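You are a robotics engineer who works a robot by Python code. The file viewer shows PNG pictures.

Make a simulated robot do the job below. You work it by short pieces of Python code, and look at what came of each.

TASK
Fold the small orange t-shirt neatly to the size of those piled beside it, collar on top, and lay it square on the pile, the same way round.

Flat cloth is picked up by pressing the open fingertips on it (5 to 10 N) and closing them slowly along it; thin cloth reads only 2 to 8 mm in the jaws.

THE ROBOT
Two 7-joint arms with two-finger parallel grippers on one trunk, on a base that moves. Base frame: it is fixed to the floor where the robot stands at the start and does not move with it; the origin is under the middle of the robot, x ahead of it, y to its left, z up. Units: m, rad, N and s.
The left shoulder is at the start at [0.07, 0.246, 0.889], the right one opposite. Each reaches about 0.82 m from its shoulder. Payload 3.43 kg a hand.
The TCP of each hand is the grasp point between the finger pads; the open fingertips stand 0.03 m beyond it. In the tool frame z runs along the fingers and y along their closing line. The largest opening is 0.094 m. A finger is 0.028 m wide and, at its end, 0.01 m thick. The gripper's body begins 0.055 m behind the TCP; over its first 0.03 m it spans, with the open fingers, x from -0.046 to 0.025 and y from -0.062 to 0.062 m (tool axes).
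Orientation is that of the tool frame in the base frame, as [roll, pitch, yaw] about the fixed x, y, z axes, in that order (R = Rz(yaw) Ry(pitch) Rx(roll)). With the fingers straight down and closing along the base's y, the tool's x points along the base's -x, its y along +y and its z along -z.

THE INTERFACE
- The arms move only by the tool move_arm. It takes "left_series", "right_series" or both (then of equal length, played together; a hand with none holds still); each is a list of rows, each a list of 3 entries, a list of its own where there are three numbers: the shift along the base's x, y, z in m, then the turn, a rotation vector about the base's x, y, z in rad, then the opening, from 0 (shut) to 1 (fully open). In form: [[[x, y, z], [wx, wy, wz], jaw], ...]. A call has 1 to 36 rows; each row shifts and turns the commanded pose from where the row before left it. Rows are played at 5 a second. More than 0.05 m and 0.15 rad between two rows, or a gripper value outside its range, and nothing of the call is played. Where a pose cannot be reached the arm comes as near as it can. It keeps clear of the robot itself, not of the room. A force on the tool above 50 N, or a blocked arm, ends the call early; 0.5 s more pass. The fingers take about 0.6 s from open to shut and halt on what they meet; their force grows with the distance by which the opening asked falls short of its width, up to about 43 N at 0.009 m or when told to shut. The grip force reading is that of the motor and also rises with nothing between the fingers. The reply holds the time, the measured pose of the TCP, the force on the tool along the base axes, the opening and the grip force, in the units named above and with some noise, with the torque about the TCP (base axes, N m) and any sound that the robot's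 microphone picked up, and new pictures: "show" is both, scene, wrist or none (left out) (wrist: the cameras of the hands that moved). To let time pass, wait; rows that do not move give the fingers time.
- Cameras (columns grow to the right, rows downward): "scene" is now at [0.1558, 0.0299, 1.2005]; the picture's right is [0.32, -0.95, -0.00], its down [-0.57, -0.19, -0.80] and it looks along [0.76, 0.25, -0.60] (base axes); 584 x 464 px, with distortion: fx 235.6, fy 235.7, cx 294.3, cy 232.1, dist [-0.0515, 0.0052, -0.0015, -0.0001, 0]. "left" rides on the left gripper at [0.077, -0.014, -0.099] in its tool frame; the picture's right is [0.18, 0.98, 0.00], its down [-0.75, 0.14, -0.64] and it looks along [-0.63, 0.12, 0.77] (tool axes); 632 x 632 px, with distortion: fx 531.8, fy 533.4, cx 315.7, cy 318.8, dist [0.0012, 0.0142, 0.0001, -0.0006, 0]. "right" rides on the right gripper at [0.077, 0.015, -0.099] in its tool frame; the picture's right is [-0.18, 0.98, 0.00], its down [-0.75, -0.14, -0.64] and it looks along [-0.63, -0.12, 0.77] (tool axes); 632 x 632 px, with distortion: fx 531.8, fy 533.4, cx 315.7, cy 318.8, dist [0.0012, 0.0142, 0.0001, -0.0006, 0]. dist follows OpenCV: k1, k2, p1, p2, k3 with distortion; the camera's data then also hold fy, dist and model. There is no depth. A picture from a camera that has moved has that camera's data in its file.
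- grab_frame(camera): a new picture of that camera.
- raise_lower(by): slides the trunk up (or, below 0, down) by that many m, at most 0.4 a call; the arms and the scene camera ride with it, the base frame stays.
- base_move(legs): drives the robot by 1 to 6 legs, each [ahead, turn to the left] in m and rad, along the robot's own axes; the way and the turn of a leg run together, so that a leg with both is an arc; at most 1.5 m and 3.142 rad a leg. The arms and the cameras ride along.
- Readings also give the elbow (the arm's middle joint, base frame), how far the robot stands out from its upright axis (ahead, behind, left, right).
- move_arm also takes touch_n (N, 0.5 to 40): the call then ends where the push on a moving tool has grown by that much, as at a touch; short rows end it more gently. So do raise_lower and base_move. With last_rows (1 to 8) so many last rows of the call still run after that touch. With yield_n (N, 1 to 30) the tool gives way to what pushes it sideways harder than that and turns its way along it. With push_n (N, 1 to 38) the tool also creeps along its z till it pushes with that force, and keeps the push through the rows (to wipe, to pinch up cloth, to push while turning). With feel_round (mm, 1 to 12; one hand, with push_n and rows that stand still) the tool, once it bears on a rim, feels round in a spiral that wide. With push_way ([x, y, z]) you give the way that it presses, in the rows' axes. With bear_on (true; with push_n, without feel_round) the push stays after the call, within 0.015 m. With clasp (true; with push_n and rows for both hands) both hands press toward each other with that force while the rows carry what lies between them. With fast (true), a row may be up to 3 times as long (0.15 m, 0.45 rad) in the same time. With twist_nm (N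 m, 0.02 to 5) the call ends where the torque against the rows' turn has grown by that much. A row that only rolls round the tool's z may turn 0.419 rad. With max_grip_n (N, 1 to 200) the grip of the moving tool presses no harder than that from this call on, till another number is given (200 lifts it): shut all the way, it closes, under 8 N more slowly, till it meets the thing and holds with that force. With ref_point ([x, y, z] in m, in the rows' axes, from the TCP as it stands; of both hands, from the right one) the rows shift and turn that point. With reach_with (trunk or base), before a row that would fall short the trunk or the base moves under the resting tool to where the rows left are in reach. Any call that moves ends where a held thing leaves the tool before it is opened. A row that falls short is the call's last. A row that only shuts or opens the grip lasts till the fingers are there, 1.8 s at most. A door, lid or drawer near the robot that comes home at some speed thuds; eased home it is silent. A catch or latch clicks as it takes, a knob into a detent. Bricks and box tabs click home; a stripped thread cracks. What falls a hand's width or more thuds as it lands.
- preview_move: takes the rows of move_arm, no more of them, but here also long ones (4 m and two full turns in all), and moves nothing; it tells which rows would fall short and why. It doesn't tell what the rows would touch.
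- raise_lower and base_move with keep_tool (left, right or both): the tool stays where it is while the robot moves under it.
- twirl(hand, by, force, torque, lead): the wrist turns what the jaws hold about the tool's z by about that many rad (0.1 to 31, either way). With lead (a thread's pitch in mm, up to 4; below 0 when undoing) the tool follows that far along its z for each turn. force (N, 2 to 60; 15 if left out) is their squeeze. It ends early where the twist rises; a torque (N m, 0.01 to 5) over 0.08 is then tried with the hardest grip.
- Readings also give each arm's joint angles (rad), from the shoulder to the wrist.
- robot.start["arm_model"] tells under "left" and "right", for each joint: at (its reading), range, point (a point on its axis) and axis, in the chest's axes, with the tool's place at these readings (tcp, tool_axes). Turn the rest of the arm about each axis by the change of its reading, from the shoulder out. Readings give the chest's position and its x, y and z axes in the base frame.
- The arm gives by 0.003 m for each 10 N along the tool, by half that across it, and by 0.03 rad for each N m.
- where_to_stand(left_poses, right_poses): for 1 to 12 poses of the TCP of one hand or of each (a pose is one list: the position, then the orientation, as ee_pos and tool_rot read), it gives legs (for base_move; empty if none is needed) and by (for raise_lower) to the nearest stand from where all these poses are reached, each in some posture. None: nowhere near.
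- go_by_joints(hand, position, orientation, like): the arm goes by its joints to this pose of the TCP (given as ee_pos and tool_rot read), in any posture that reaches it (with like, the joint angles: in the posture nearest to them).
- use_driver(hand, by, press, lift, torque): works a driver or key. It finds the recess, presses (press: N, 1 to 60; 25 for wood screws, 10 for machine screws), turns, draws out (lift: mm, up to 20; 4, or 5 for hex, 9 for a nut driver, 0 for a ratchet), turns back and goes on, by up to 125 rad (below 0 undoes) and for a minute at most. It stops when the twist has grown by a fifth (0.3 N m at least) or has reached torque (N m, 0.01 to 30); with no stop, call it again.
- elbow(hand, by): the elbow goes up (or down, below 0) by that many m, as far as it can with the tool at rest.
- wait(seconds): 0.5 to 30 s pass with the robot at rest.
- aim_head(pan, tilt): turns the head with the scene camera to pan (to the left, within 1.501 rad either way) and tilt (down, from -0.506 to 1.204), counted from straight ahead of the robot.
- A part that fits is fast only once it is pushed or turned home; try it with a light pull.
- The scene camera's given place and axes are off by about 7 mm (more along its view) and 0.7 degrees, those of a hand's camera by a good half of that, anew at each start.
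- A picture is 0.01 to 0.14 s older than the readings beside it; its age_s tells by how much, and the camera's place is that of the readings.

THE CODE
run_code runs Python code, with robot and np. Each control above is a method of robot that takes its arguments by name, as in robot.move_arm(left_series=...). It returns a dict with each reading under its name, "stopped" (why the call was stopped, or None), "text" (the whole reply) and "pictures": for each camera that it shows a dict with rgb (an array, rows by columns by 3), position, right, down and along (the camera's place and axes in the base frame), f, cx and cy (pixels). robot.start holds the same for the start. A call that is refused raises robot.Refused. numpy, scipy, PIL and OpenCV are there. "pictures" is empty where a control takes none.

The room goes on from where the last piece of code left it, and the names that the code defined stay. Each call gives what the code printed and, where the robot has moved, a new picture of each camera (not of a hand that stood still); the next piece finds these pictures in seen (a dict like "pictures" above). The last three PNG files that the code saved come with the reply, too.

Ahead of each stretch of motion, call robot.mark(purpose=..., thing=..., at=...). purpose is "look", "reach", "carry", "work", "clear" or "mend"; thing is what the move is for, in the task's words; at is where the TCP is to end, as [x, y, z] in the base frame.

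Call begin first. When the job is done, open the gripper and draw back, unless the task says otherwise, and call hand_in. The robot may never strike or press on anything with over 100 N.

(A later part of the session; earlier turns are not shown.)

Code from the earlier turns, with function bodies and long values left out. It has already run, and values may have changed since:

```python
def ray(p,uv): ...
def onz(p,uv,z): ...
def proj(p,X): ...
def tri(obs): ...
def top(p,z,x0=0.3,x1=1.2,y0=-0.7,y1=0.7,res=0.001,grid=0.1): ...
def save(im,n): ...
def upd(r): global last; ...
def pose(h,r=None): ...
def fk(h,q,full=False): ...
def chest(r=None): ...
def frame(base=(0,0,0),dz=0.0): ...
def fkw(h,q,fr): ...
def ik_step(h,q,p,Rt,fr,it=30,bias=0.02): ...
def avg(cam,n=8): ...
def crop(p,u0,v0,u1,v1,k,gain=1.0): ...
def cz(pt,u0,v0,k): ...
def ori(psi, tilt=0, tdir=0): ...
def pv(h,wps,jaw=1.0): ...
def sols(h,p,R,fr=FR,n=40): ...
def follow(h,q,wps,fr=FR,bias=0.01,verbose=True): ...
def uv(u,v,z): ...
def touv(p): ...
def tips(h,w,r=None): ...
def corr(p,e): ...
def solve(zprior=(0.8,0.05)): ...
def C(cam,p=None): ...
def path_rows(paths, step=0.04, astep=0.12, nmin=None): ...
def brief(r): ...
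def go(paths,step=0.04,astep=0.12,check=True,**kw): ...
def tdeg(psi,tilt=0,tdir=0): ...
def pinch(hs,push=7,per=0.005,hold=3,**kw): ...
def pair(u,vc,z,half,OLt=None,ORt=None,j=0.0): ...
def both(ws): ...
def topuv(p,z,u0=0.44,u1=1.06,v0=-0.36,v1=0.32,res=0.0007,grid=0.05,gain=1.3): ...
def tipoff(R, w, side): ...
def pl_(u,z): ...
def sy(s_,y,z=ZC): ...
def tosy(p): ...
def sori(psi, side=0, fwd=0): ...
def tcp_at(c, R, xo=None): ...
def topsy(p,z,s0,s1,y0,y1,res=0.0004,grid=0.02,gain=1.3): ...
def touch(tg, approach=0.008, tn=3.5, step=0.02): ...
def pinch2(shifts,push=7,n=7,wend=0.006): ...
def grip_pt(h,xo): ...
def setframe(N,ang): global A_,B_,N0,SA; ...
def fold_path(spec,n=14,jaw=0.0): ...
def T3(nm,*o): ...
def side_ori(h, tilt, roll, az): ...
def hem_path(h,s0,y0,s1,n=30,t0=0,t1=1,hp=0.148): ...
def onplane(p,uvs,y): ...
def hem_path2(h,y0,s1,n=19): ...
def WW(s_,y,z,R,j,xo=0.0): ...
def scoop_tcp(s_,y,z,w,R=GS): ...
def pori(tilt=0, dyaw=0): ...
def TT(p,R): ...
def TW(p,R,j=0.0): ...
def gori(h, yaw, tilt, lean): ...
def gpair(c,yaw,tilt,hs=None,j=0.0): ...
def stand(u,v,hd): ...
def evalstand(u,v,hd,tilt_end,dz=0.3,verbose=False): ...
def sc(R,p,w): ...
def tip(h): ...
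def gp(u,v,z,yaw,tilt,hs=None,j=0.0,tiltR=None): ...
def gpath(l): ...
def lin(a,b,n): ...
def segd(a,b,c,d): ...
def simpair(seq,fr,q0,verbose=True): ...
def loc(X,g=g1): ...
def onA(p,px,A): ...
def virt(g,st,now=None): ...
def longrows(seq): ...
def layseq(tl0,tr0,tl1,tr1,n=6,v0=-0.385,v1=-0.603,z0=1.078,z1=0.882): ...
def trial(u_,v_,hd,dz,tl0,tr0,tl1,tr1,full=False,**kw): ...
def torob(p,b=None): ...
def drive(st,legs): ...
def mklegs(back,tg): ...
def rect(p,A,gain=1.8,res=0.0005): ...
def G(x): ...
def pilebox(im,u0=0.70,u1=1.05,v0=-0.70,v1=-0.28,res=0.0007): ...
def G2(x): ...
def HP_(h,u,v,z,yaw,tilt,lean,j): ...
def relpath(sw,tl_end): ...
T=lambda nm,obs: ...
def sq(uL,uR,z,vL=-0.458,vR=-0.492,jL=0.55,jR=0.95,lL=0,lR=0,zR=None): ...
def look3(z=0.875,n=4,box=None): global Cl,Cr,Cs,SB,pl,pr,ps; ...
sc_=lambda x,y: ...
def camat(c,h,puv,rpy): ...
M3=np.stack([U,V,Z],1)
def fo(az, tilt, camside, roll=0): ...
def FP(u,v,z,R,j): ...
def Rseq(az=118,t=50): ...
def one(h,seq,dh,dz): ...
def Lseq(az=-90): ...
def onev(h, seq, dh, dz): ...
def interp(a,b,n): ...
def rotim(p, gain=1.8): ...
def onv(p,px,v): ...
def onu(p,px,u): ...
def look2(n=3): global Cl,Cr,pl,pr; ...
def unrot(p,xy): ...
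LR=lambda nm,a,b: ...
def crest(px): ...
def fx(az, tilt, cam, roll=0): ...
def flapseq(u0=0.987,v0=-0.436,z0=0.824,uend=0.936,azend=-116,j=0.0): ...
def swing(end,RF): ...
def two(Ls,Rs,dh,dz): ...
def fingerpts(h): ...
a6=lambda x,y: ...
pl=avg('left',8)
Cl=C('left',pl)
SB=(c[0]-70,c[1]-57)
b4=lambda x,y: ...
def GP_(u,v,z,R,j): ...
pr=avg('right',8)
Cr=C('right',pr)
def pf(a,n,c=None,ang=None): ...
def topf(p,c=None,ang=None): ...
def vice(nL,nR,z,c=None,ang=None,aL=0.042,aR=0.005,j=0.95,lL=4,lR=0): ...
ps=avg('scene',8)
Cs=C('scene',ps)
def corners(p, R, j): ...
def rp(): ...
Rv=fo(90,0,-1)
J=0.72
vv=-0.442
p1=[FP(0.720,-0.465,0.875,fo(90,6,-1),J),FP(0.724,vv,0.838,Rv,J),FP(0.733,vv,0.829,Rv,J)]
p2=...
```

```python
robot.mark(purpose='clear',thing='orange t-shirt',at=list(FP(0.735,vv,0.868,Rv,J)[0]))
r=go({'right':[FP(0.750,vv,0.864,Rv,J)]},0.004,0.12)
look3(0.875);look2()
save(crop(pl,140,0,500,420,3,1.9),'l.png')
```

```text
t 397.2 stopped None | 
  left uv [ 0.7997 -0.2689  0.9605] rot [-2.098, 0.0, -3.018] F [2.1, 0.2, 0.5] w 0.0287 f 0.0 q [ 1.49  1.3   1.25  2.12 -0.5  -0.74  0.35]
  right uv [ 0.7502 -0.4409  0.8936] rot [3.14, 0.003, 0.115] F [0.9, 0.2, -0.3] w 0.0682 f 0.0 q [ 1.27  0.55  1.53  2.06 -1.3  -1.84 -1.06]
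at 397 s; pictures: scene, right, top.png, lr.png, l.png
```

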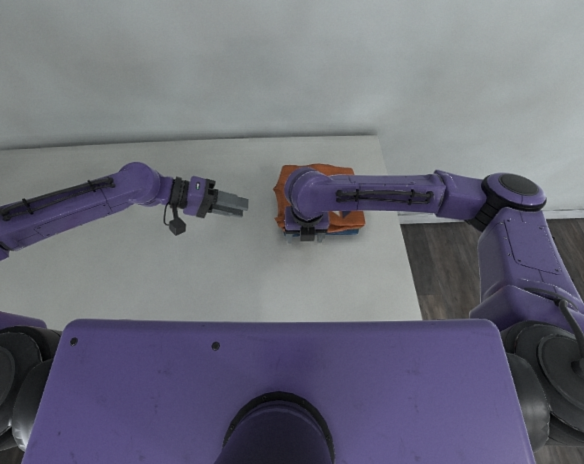

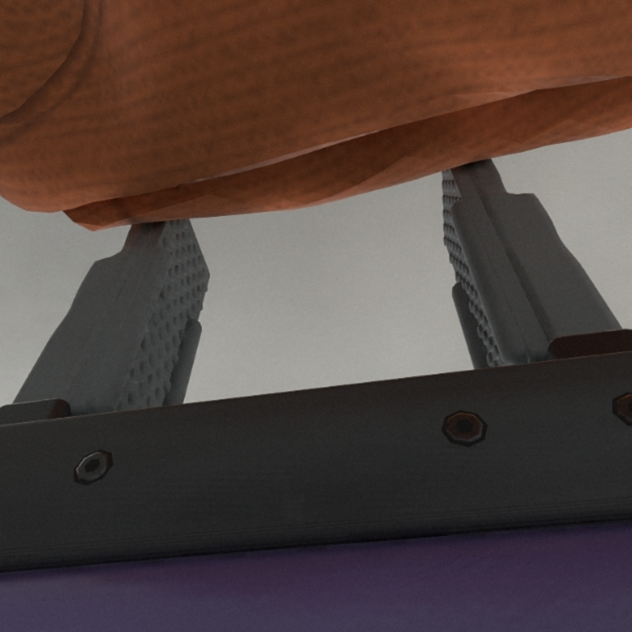

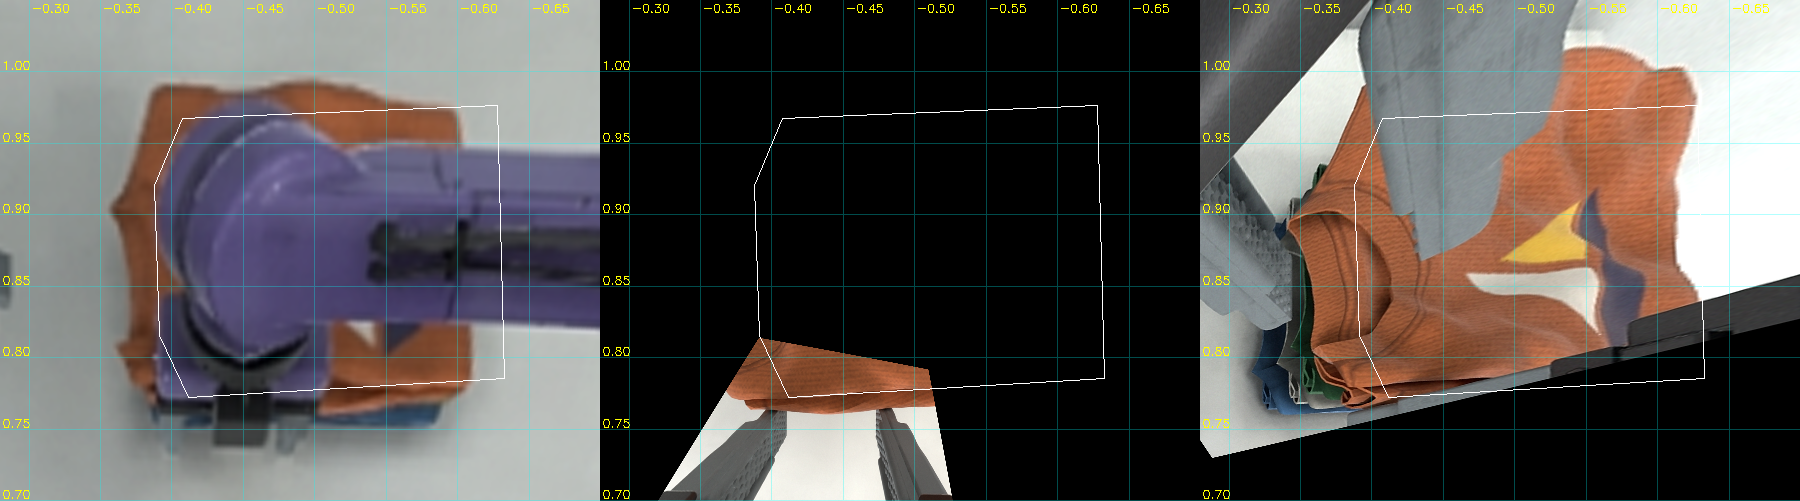

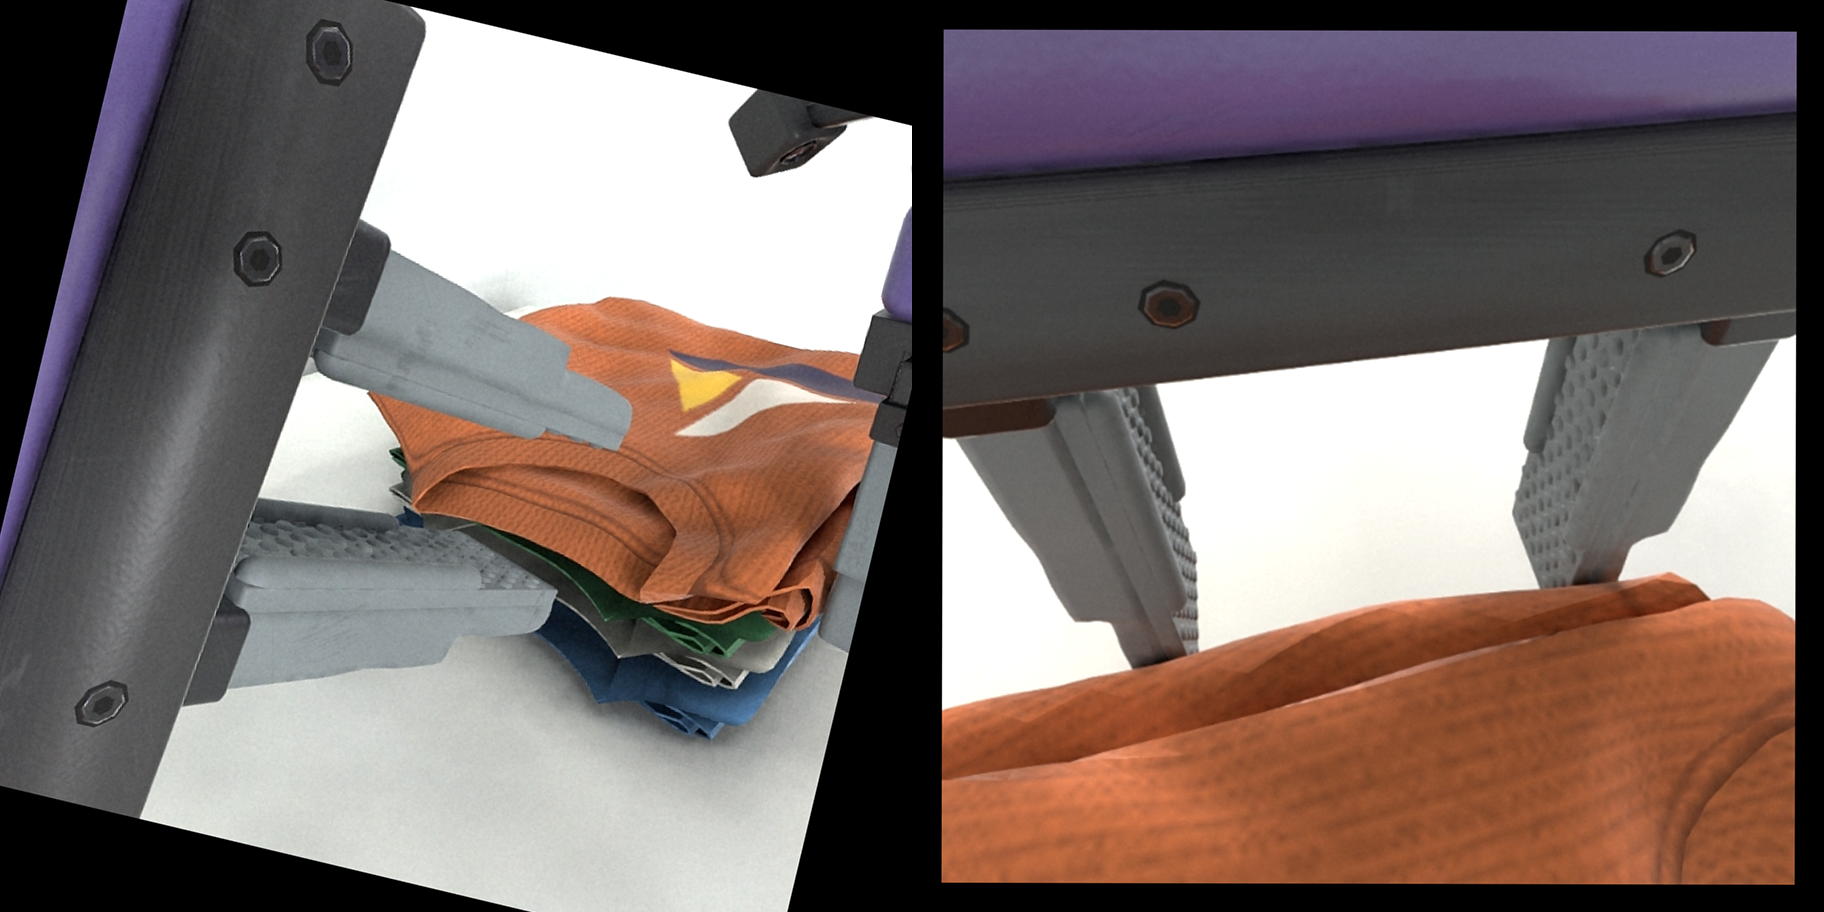

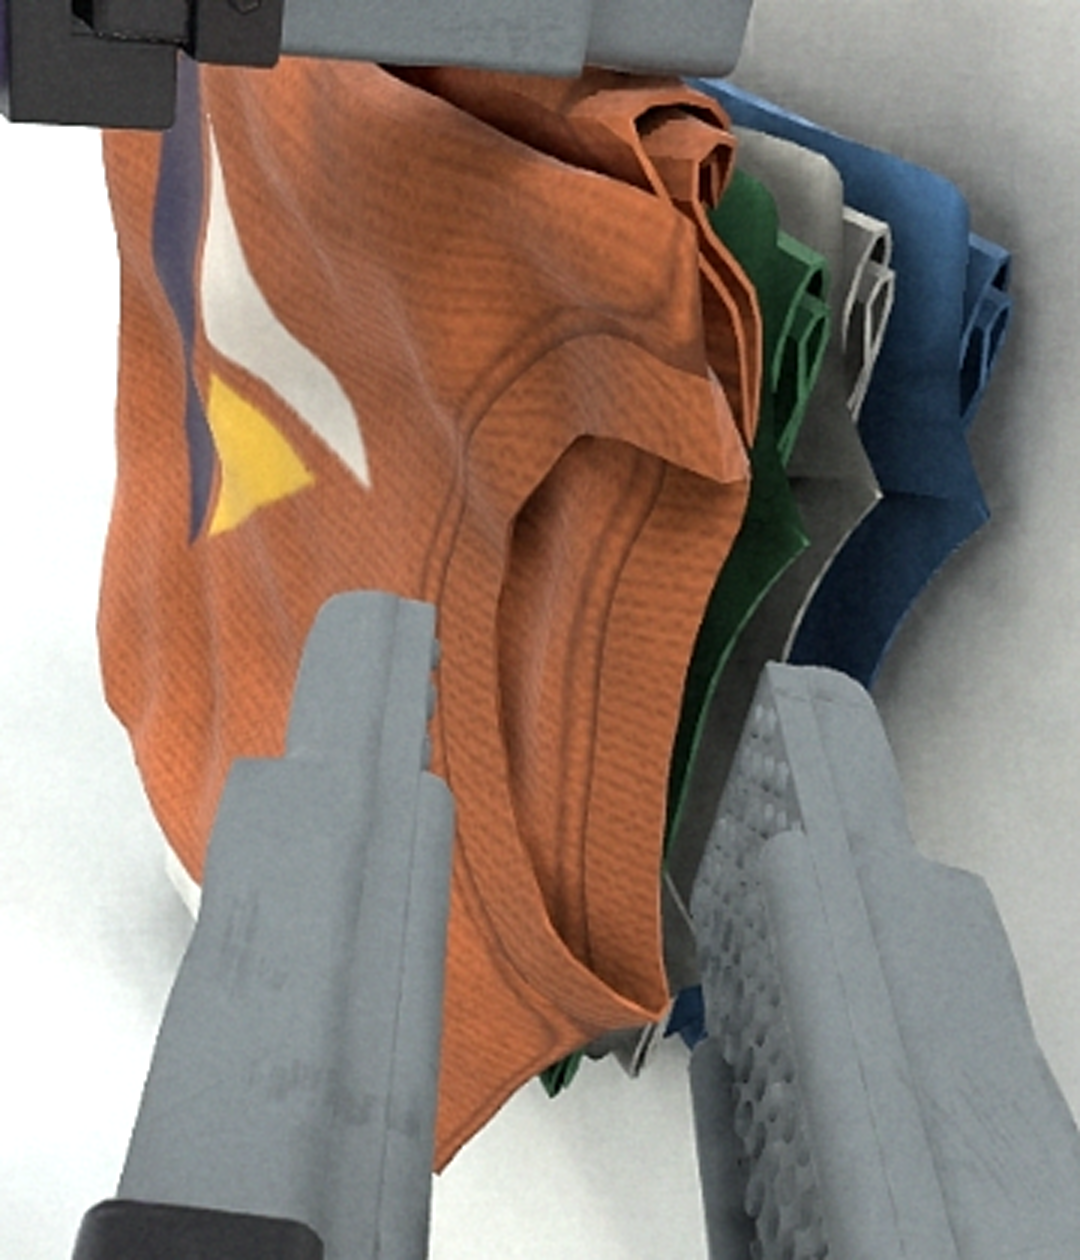

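```python
Rw=fo(90,30,-1)
robot.mark(purpose='clear',thing='orange t-shirt',at=list(FP(0.76,-0.64,0.96,Rw,0.5)[0]))
r=go({'right':[FP(0.745,vv,0.866,Rv,J),FP(0.738,vv,0.870,Rv,J),FP(0.728,vv-0.005,0.882,Rv,J),FP(0.728,-0.48,0.92,fo(90,8,-1),0.65),FP(0.74,-0.56,0.95,fo(90,20,-1),0.55),FP(0.76,-0.64,0.96,Rw,0.5)]},0.03,0.12)
look3(0.875);look2()
save(crop(pl,140,0,500,420,3,1.9),'l.png');save(crop(ps,SB[0],SB[1],SB[0]+140,SB[1]+115,7,1.3),'s.png')
```

```text
t 400.3 stopped None | 
  left uv [ 0.7998 -0.2689  0.9604] rot [-2.098, 0.0, -3.018] F [1.5, 0.1, 0.5] w 0.0287 f 0.0 q [ 1.49  1.3   1.25  2.12 -0.5  -0.74  0.35]
  right uv [ 0.7599 -0.6552  0.9866] rot [-2.613, -0.007, 0.122] F [0.2, 1.1, -0.8] w 0.0473 f 0.1 q [ 1.19  1.55  1.83  2.23 -0.8  -1.4  -2.22]
at 400 s; pictures: scene, right, lr.png, l.png, s.png
```

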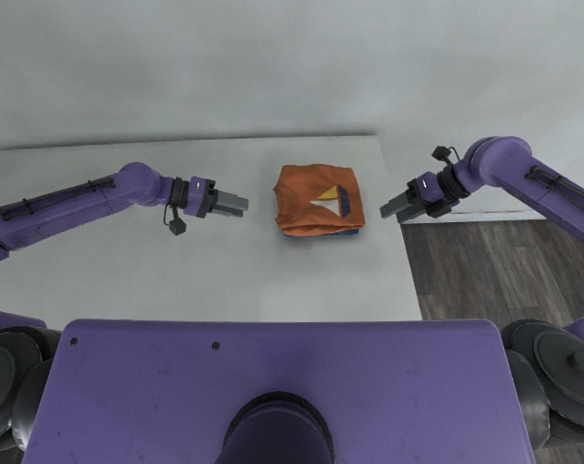

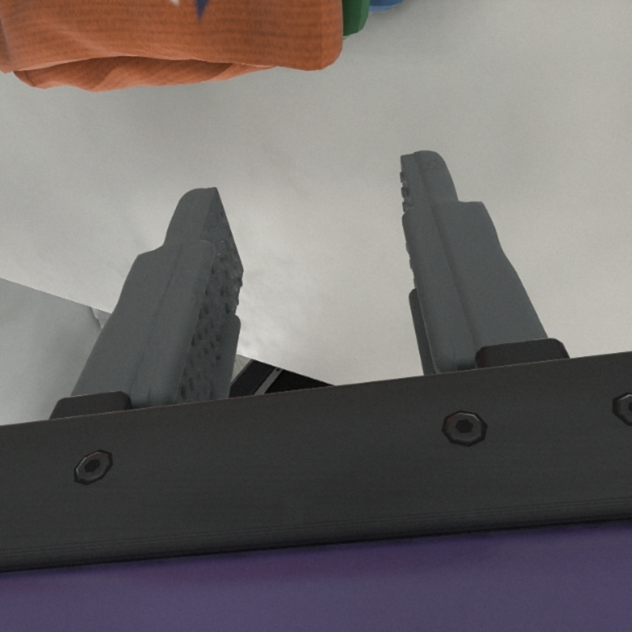

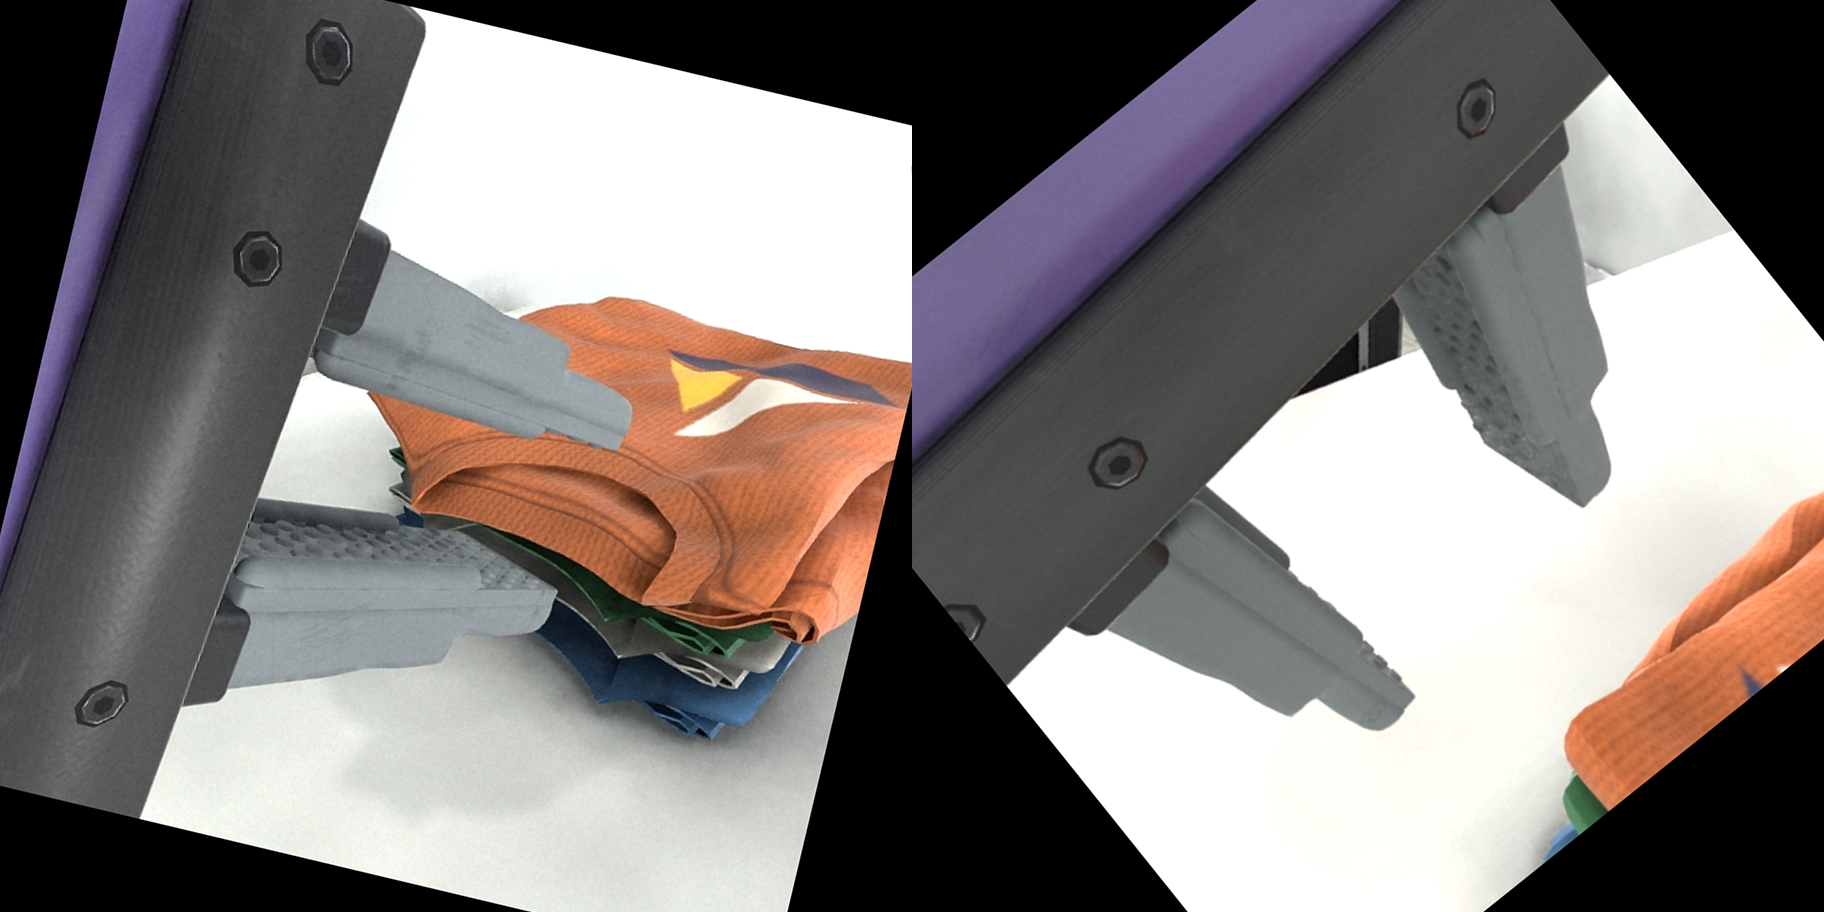

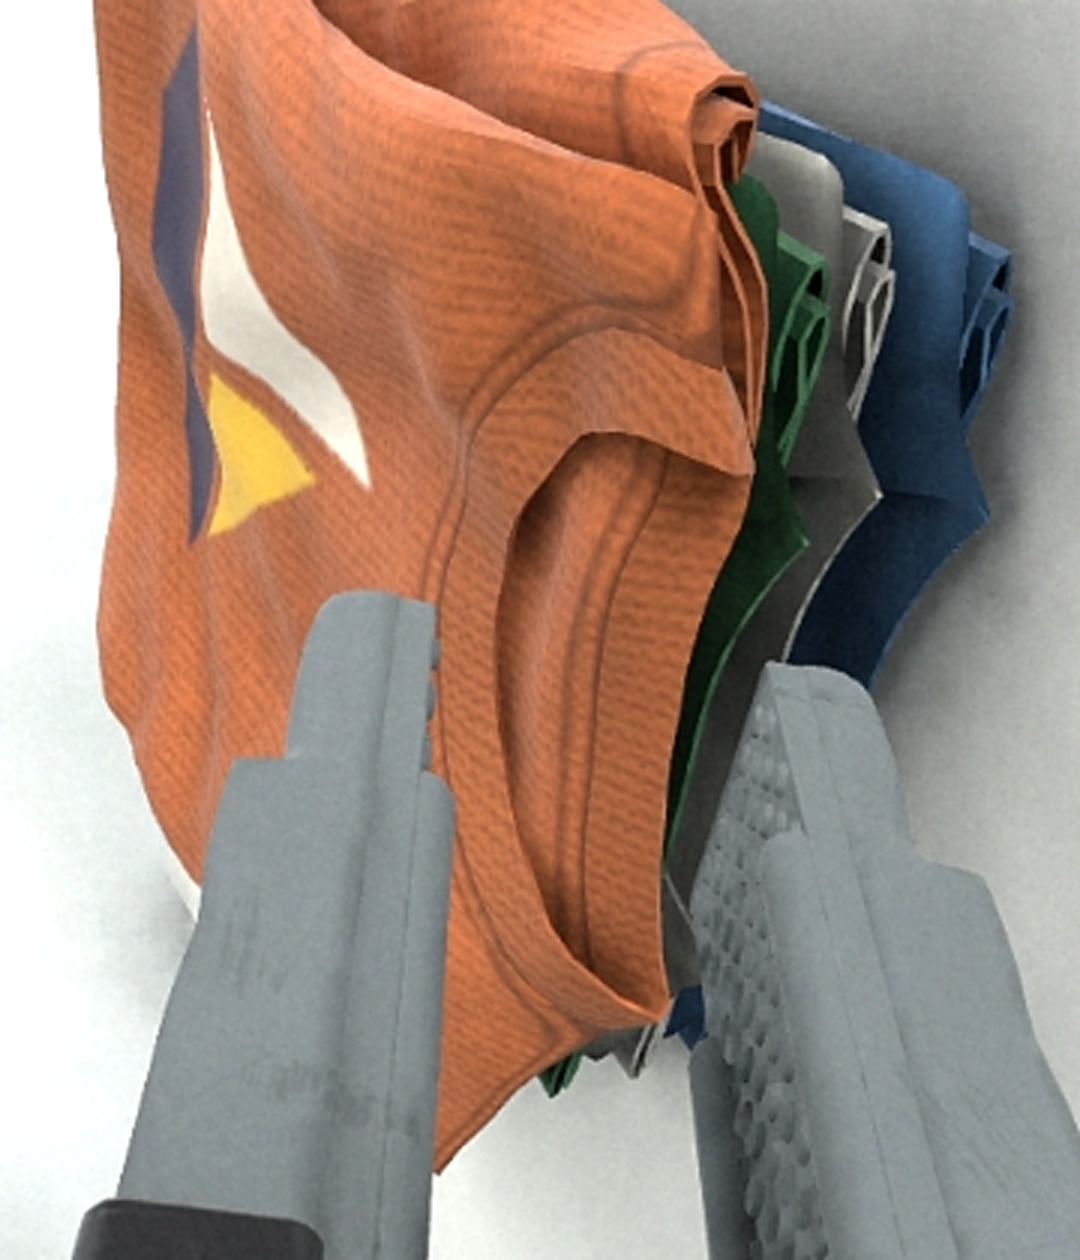

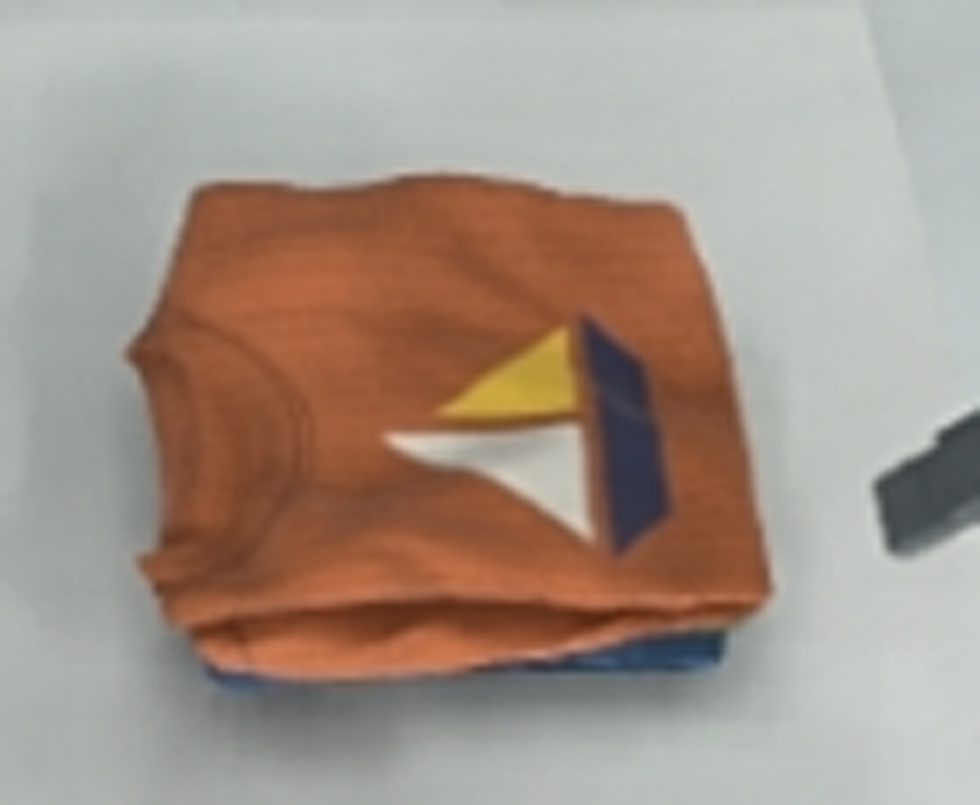

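```python
T('hem corner',[(Cl,(140+728/3,72/3)),(Cs,sc_(212,664))])
T('hem stitch',[(Cl,(140+700/3,45/3)),(Cs,sc_(252,674))])
T('near fold corner',[(Cr,(338,62)),(Cs,sc_(770,600))])
for z in(0.86,0.868,0.876):
    print(z,[touv(onz(Cs,sc_(*p),z)[0]).round(3)[:2] for p in[(260,676),(340,680),(420,675),(520,660)]])
    print('  r',[touv(onz(Cr,[np.array(p,float)],z)[0]).round(3)[:2] for p in[(35,87),(100,91),(150,86),(215,80)]])
save(crop(pr,0,0,440,140,4,1.5),'r.png')
def box2(im,u0,u1,v0,v1,res): return im
```

```text
hem corner (array([ 0.762, -0.391,  0.869]), [array([ 0.3, -0.4]), array([ 0. , -0.1])])
hem stitch (array([ 0.761, -0.406,  0.863]), [array([ 1.7, -2.7]), array([ 0. , -0.5])])
near fold corner (array([ 0.776, -0.606,  0.881]), [array([0.8, 0.8]), array([-0.1, -0.1])])
0.86 [array([ 0.76 , -0.409]), array([ 0.757, -0.44 ]), array([ 0.758, -0.472]), array([ 0.763, -0.511])]
  r [array([ 0.76 , -0.371]), array([ 0.758, -0.433]), array([ 0.76 , -0.475]), array([ 0.763, -0.523])]
0.868 [array([ 0.757, -0.409]), array([ 0.754, -0.44 ]), array([ 0.755, -0.471]), array([ 0.76, -0.51])]
  r [array([ 0.762, -0.385]), array([ 0.76 , -0.444]), array([ 0.763, -0.485]), array([ 0.766, -0.53 ])]
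0.876 [array([ 0.753, -0.409]), array([ 0.751, -0.439]), array([ 0.752, -0.47 ]), array([ 0.756, -0.508])]
  r [array([ 0.765, -0.398]), array([ 0.763, -0.455]), array([ 0.766, -0.494]), array([ 0.769, -0.538])]
at 400 s; pictures: r.png
```

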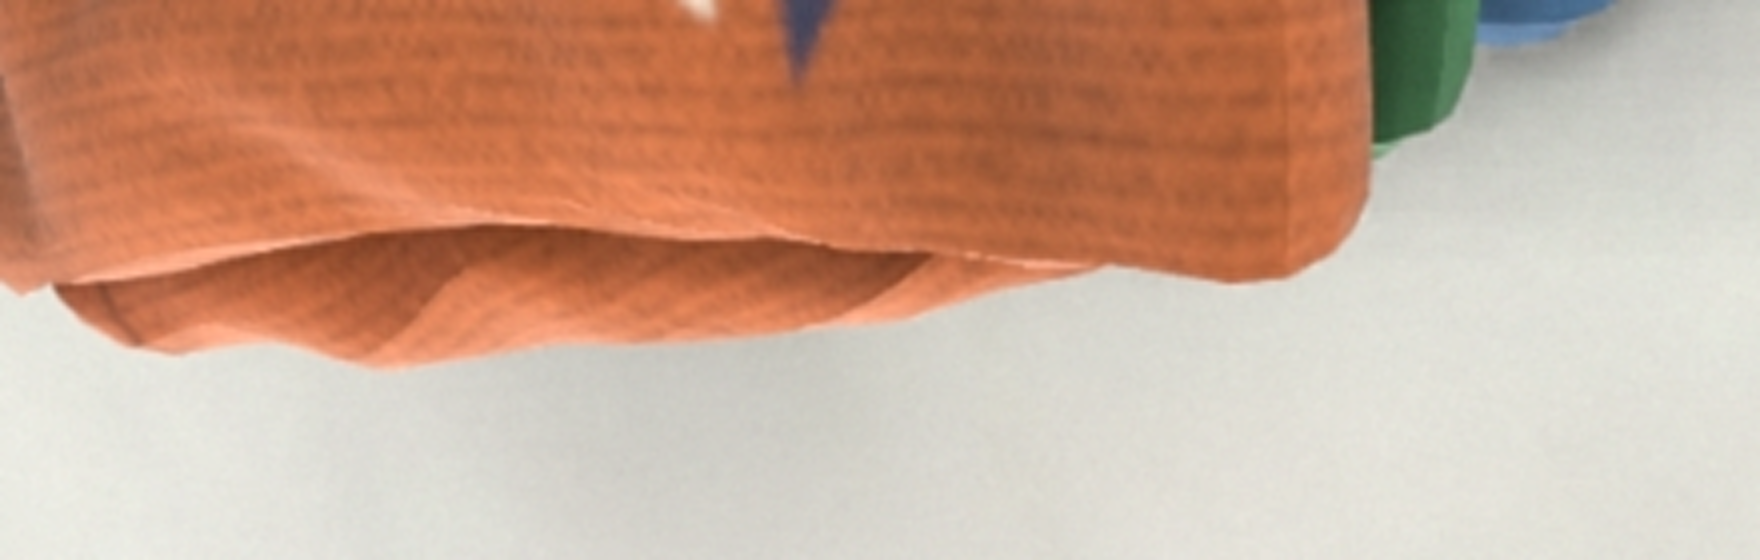

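```python
for az,tilt,P in[(90,30,(0.97,-0.64,0.95)),(80,35,(0.98,-0.63,0.94)),(75,35,(1.0,-0.62,0.93)),(85,30,(1.0,-0.62,0.93))]:
    R_=fo(az,tilt,-1);p_=FP(*P,R_,0.9)
    rows=path_rows({'right':[p_]},0.04,0.12)
    cp=p_[0]+R_.apply([0.077,0.015,-0.099]);al=R_.apply([-0.63,-0.12,0.77])
    print(az,tilt,P,touv(cp).round(3),(M3.T@al).round(2),robot.preview_move(**rows)['text'][:150])
```

```text
90 30 (0.97, -0.64, 0.95) [ 1.047 -0.717  1.054] [-0.63  0.49 -0.61] every row is in reach
80 35 (0.98, -0.63, 0.94) [ 1.041 -0.728  1.037] [-0.53  0.64 -0.56] every row is in reach
75 35 (1.0, -0.62, 0.93) [ 1.052 -0.723  1.027] [-0.47  0.68 -0.56] every row is in reach
85 30 (1.0, -0.62, 0.93) [ 1.07  -0.704  1.034] [-0.58  0.54 -0.61] every row is in reach
at 400 s; pictures: scene
```

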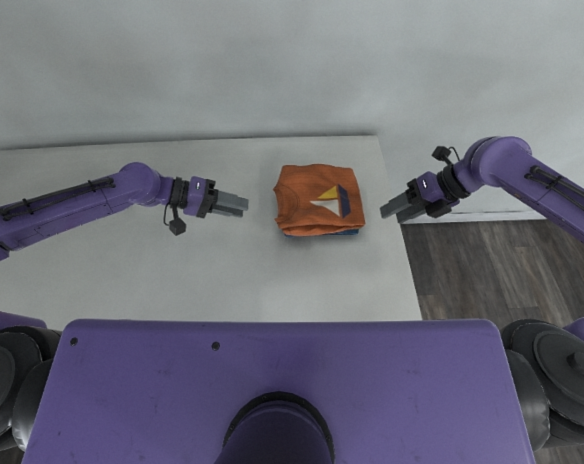

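```python
R_=fo(82,42,-1);p_=FP(1.01,-0.665,0.91,R_,0.4)
robot.mark(purpose='look',thing='far side of the orange t-shirt',at=list(p_[0]))
r=go({'right':[FP(0.90,-0.665,0.95,fo(86,36,-1),0.45),p_]},0.04,0.12)
look3(0.875);look2()
save(crop(pr,0,0,632,400,3,1.6),'r.png')
```

```text
t 402.3 stopped None | 
  left uv [ 0.7994 -0.2693  0.9605] rot [-2.098, 0.002, -3.018] F [2.0, -0.1, 0.4] w 0.0287 f 0.0 q [ 1.49  1.3   1.25  2.12 -0.5  -0.74  0.35]
  right uv [ 1.007  -0.6851  0.9327] rot [-2.412, 0.007, -0.023] F [-0.2, 1.3, -1.2] w 0.0394 f 0.1 q [ 1.18  0.77  1.93  0.98 -0.65 -1.58 -2.52]
at 402 s; pictures: scene, right, top.png, lr.png, r.png
```

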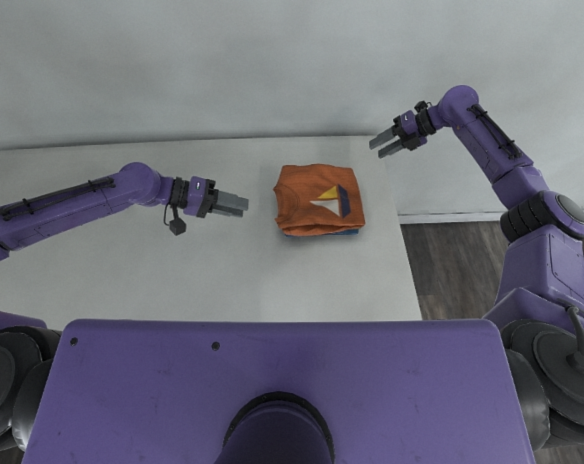

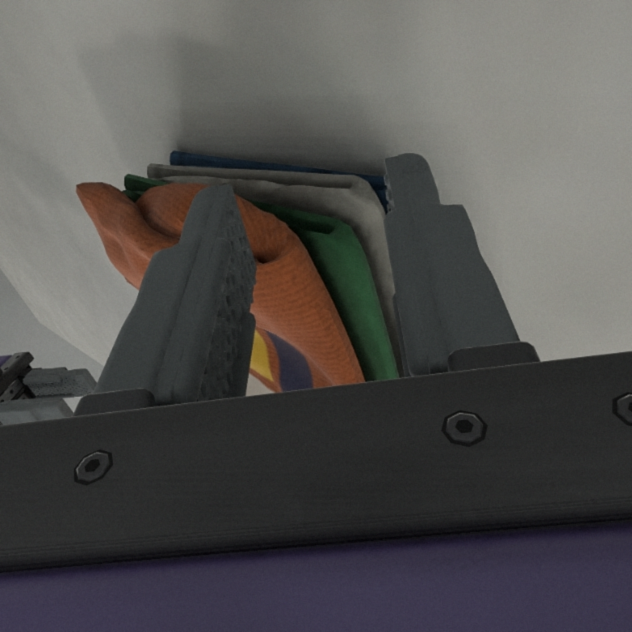

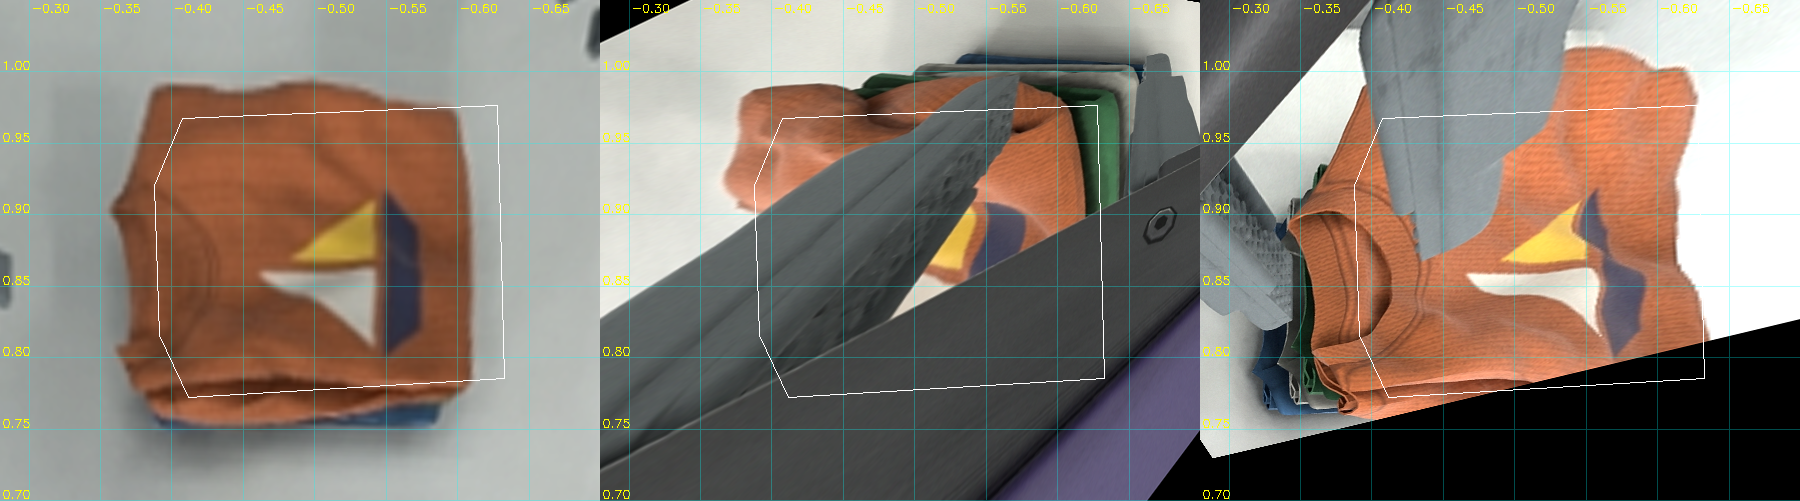

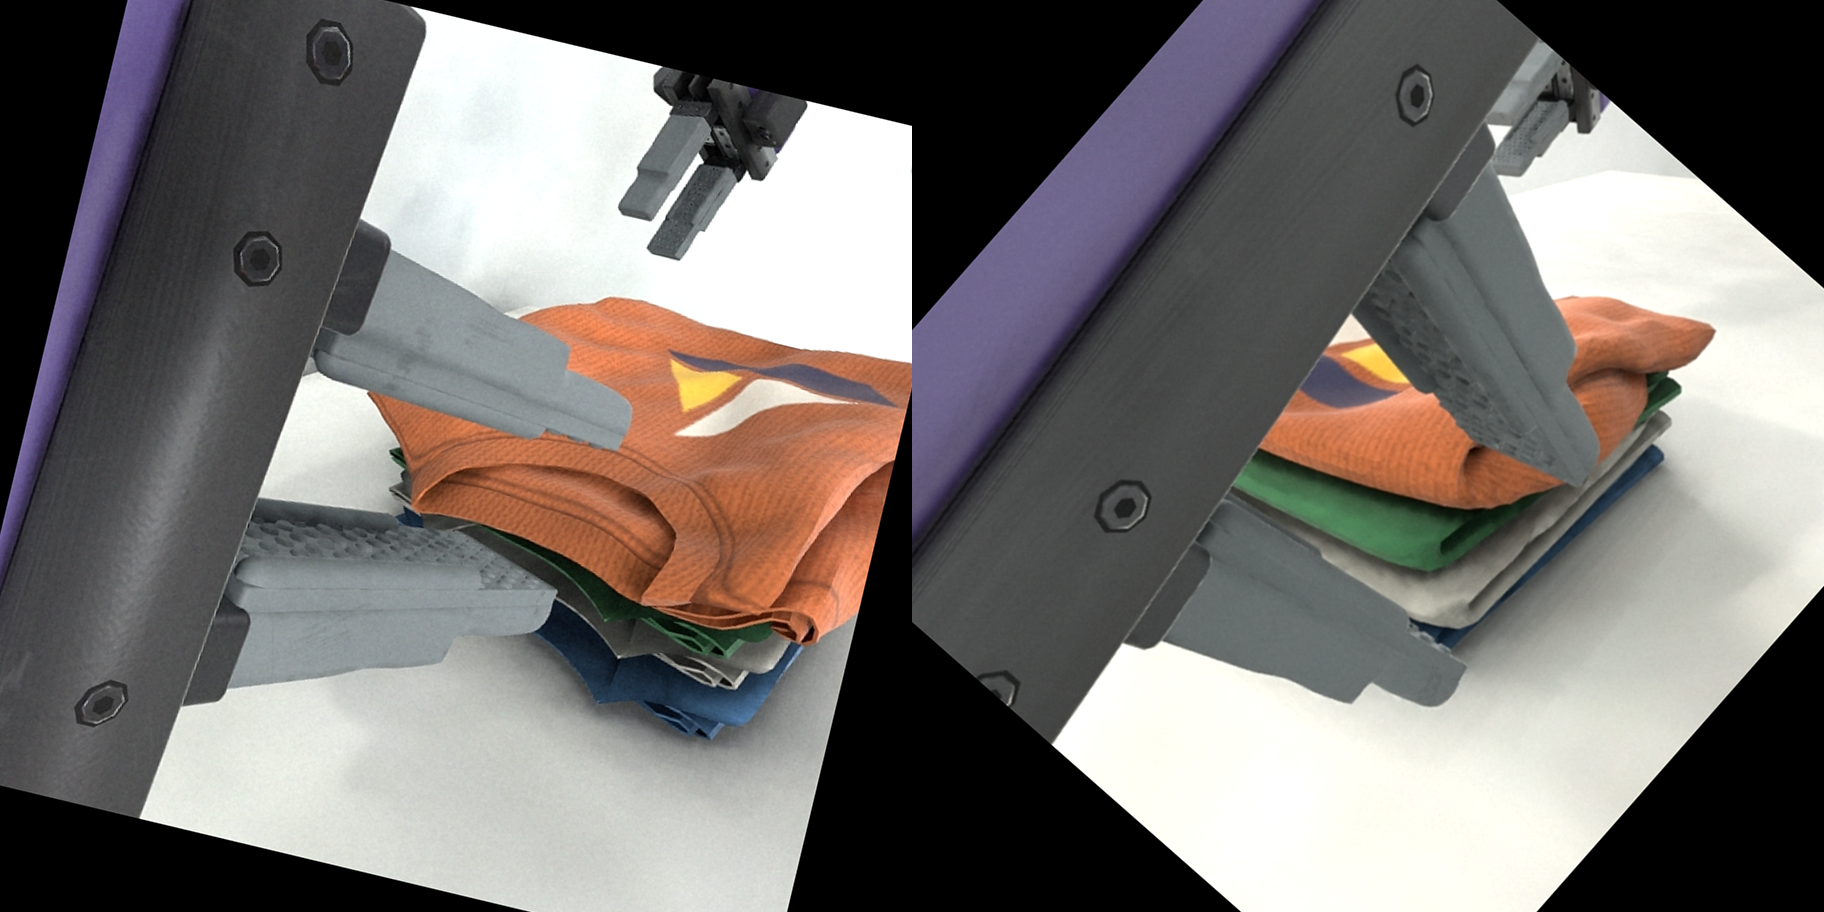

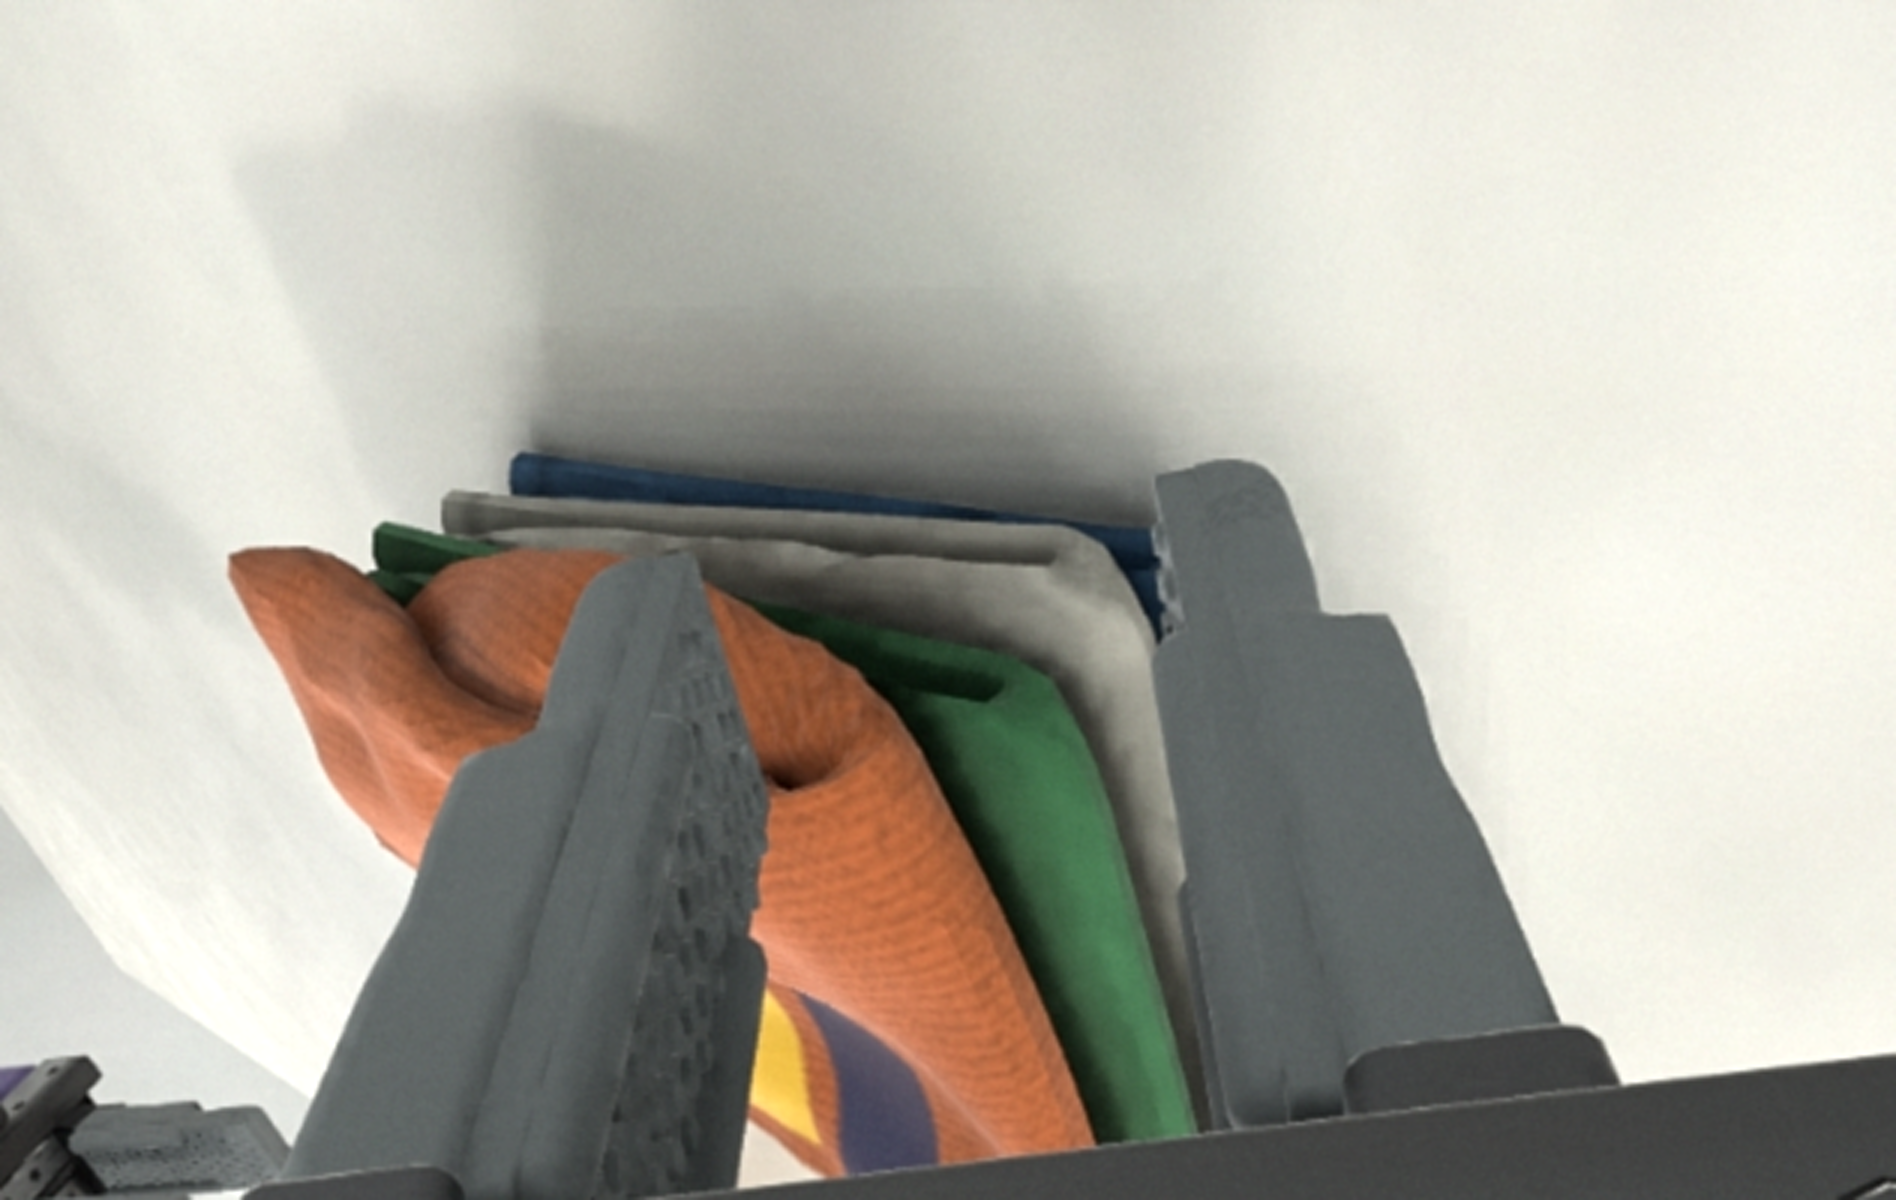

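```python
for z in(0.862,0.87):
    print(z,[touv(onz(Cr,[np.array(p,float)/3],z)[0]).round(3)[:2] for p in[(410,610),(440,570),(520,549),(600,552),(720,595),(800,640),(870,685),(900,720)]])
print('green far corners',[touv(onz(Cr,[np.array(p,float)/3],0.846)[0]).round(3)[:2] for p in[(378,525),(800,612),(1010,657)]])
T('far shoulder',[(Cr,(230/3,556/3)),(Cs,sc_(192,190))])
T('far fold corner',[(Cr,(830/3,785/3)),(Cs,sc_(680,205))])
Rf=fo(90,5,-1);Jf=0.42;vf=-0.522
def farpath(R=Rf):
    return [FP(1.02,-0.60,0.90,fo(86,25,-1),0.41),FP(1.022,-0.54,0.87,fo(90,10,-1),Jf),FP(1.018,vf,0.848,R,Jf),FP(1.008,vf,0.845,R,Jf),FP(1.004,vf,0.850,R,Jf),FP(1.001,vf,0.856,R,Jf),FP(0.998,vf,0.862,R,Jf),FP(0.994,vf,0.866,R,Jf),FP(0.988,vf,0.868,R,Jf),FP(0.982,vf,0.869,R,Jf),FP(0.976,vf,0.870,R,Jf)]
rows=path_rows({'right':farpath()},0.025,0.1);print(len(rows['right_series']),robot.preview_move(**rows)['text'][:400])
```

```text
0.862 [array([ 0.971, -0.436]), array([ 0.982, -0.46 ]), array([ 0.988, -0.497]), array([ 0.989, -0.524]), array([ 0.983, -0.555]), array([ 0.977, -0.572]), array([ 0.97 , -0.586]), array([ 0.965, -0.59 ])]
0.87 [array([ 0.976, -0.456]), array([ 0.987, -0.478]), array([ 0.993, -0.513]), array([ 0.994, -0.539]), array([ 0.988, -0.568]), array([ 0.982, -0.584]), array([ 0.976, -0.597]), array([ 0.971, -0.601])]
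green far corners [array([ 0.981, -0.403]), array([ 0.971, -0.552]), array([ 0.968, -0.601])]
far shoulder (array([ 0.986, -0.387,  0.874]), [array([0.8, 0.3]), array([-0.1, -0.2])])
far fold corner (array([ 0.966, -0.598,  0.882]), [array([2.2, 1.3]), array([-0.2, -0.3])])
17 every row is in reach
at 402 s; pictures: scene
```

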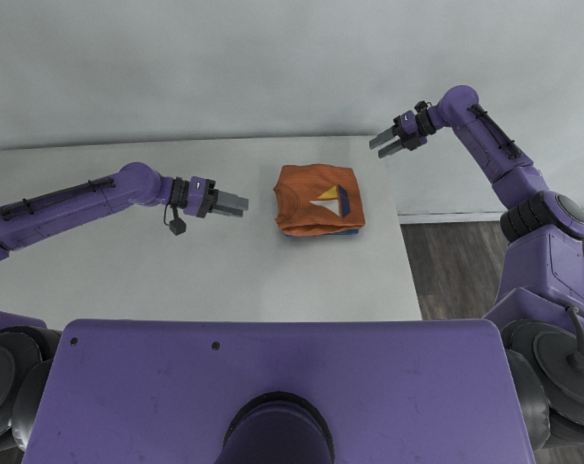

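```python
robot.mark(purpose='mend',thing='far edge of the orange t-shirt',at=list(farpath()[-1][0]))
r=go({'right':farpath()},0.025,0.1)
look3(0.875);look2()
```

```text
t 406.1 stopped None | 
  left uv [ 0.7997 -0.2692  0.9602] rot [-2.098, 0.0, -3.018] F [1.8, 0.6, 0.6] w 0.0287 f 0.1 q [ 1.49  1.3   1.25  2.12 -0.5  -0.74  0.35]
  right uv [ 0.9762 -0.5245  0.8993] rot [-3.058, -0.005, 0.115] F [0.6, 0.7, 0.5] w 0.0392 f 0.1 q [ 1.41  0.45  1.52  1.24 -1.13 -1.61 -1.91]
at 406 s; pictures: scene, right, s.png, top.png, lr.png
```

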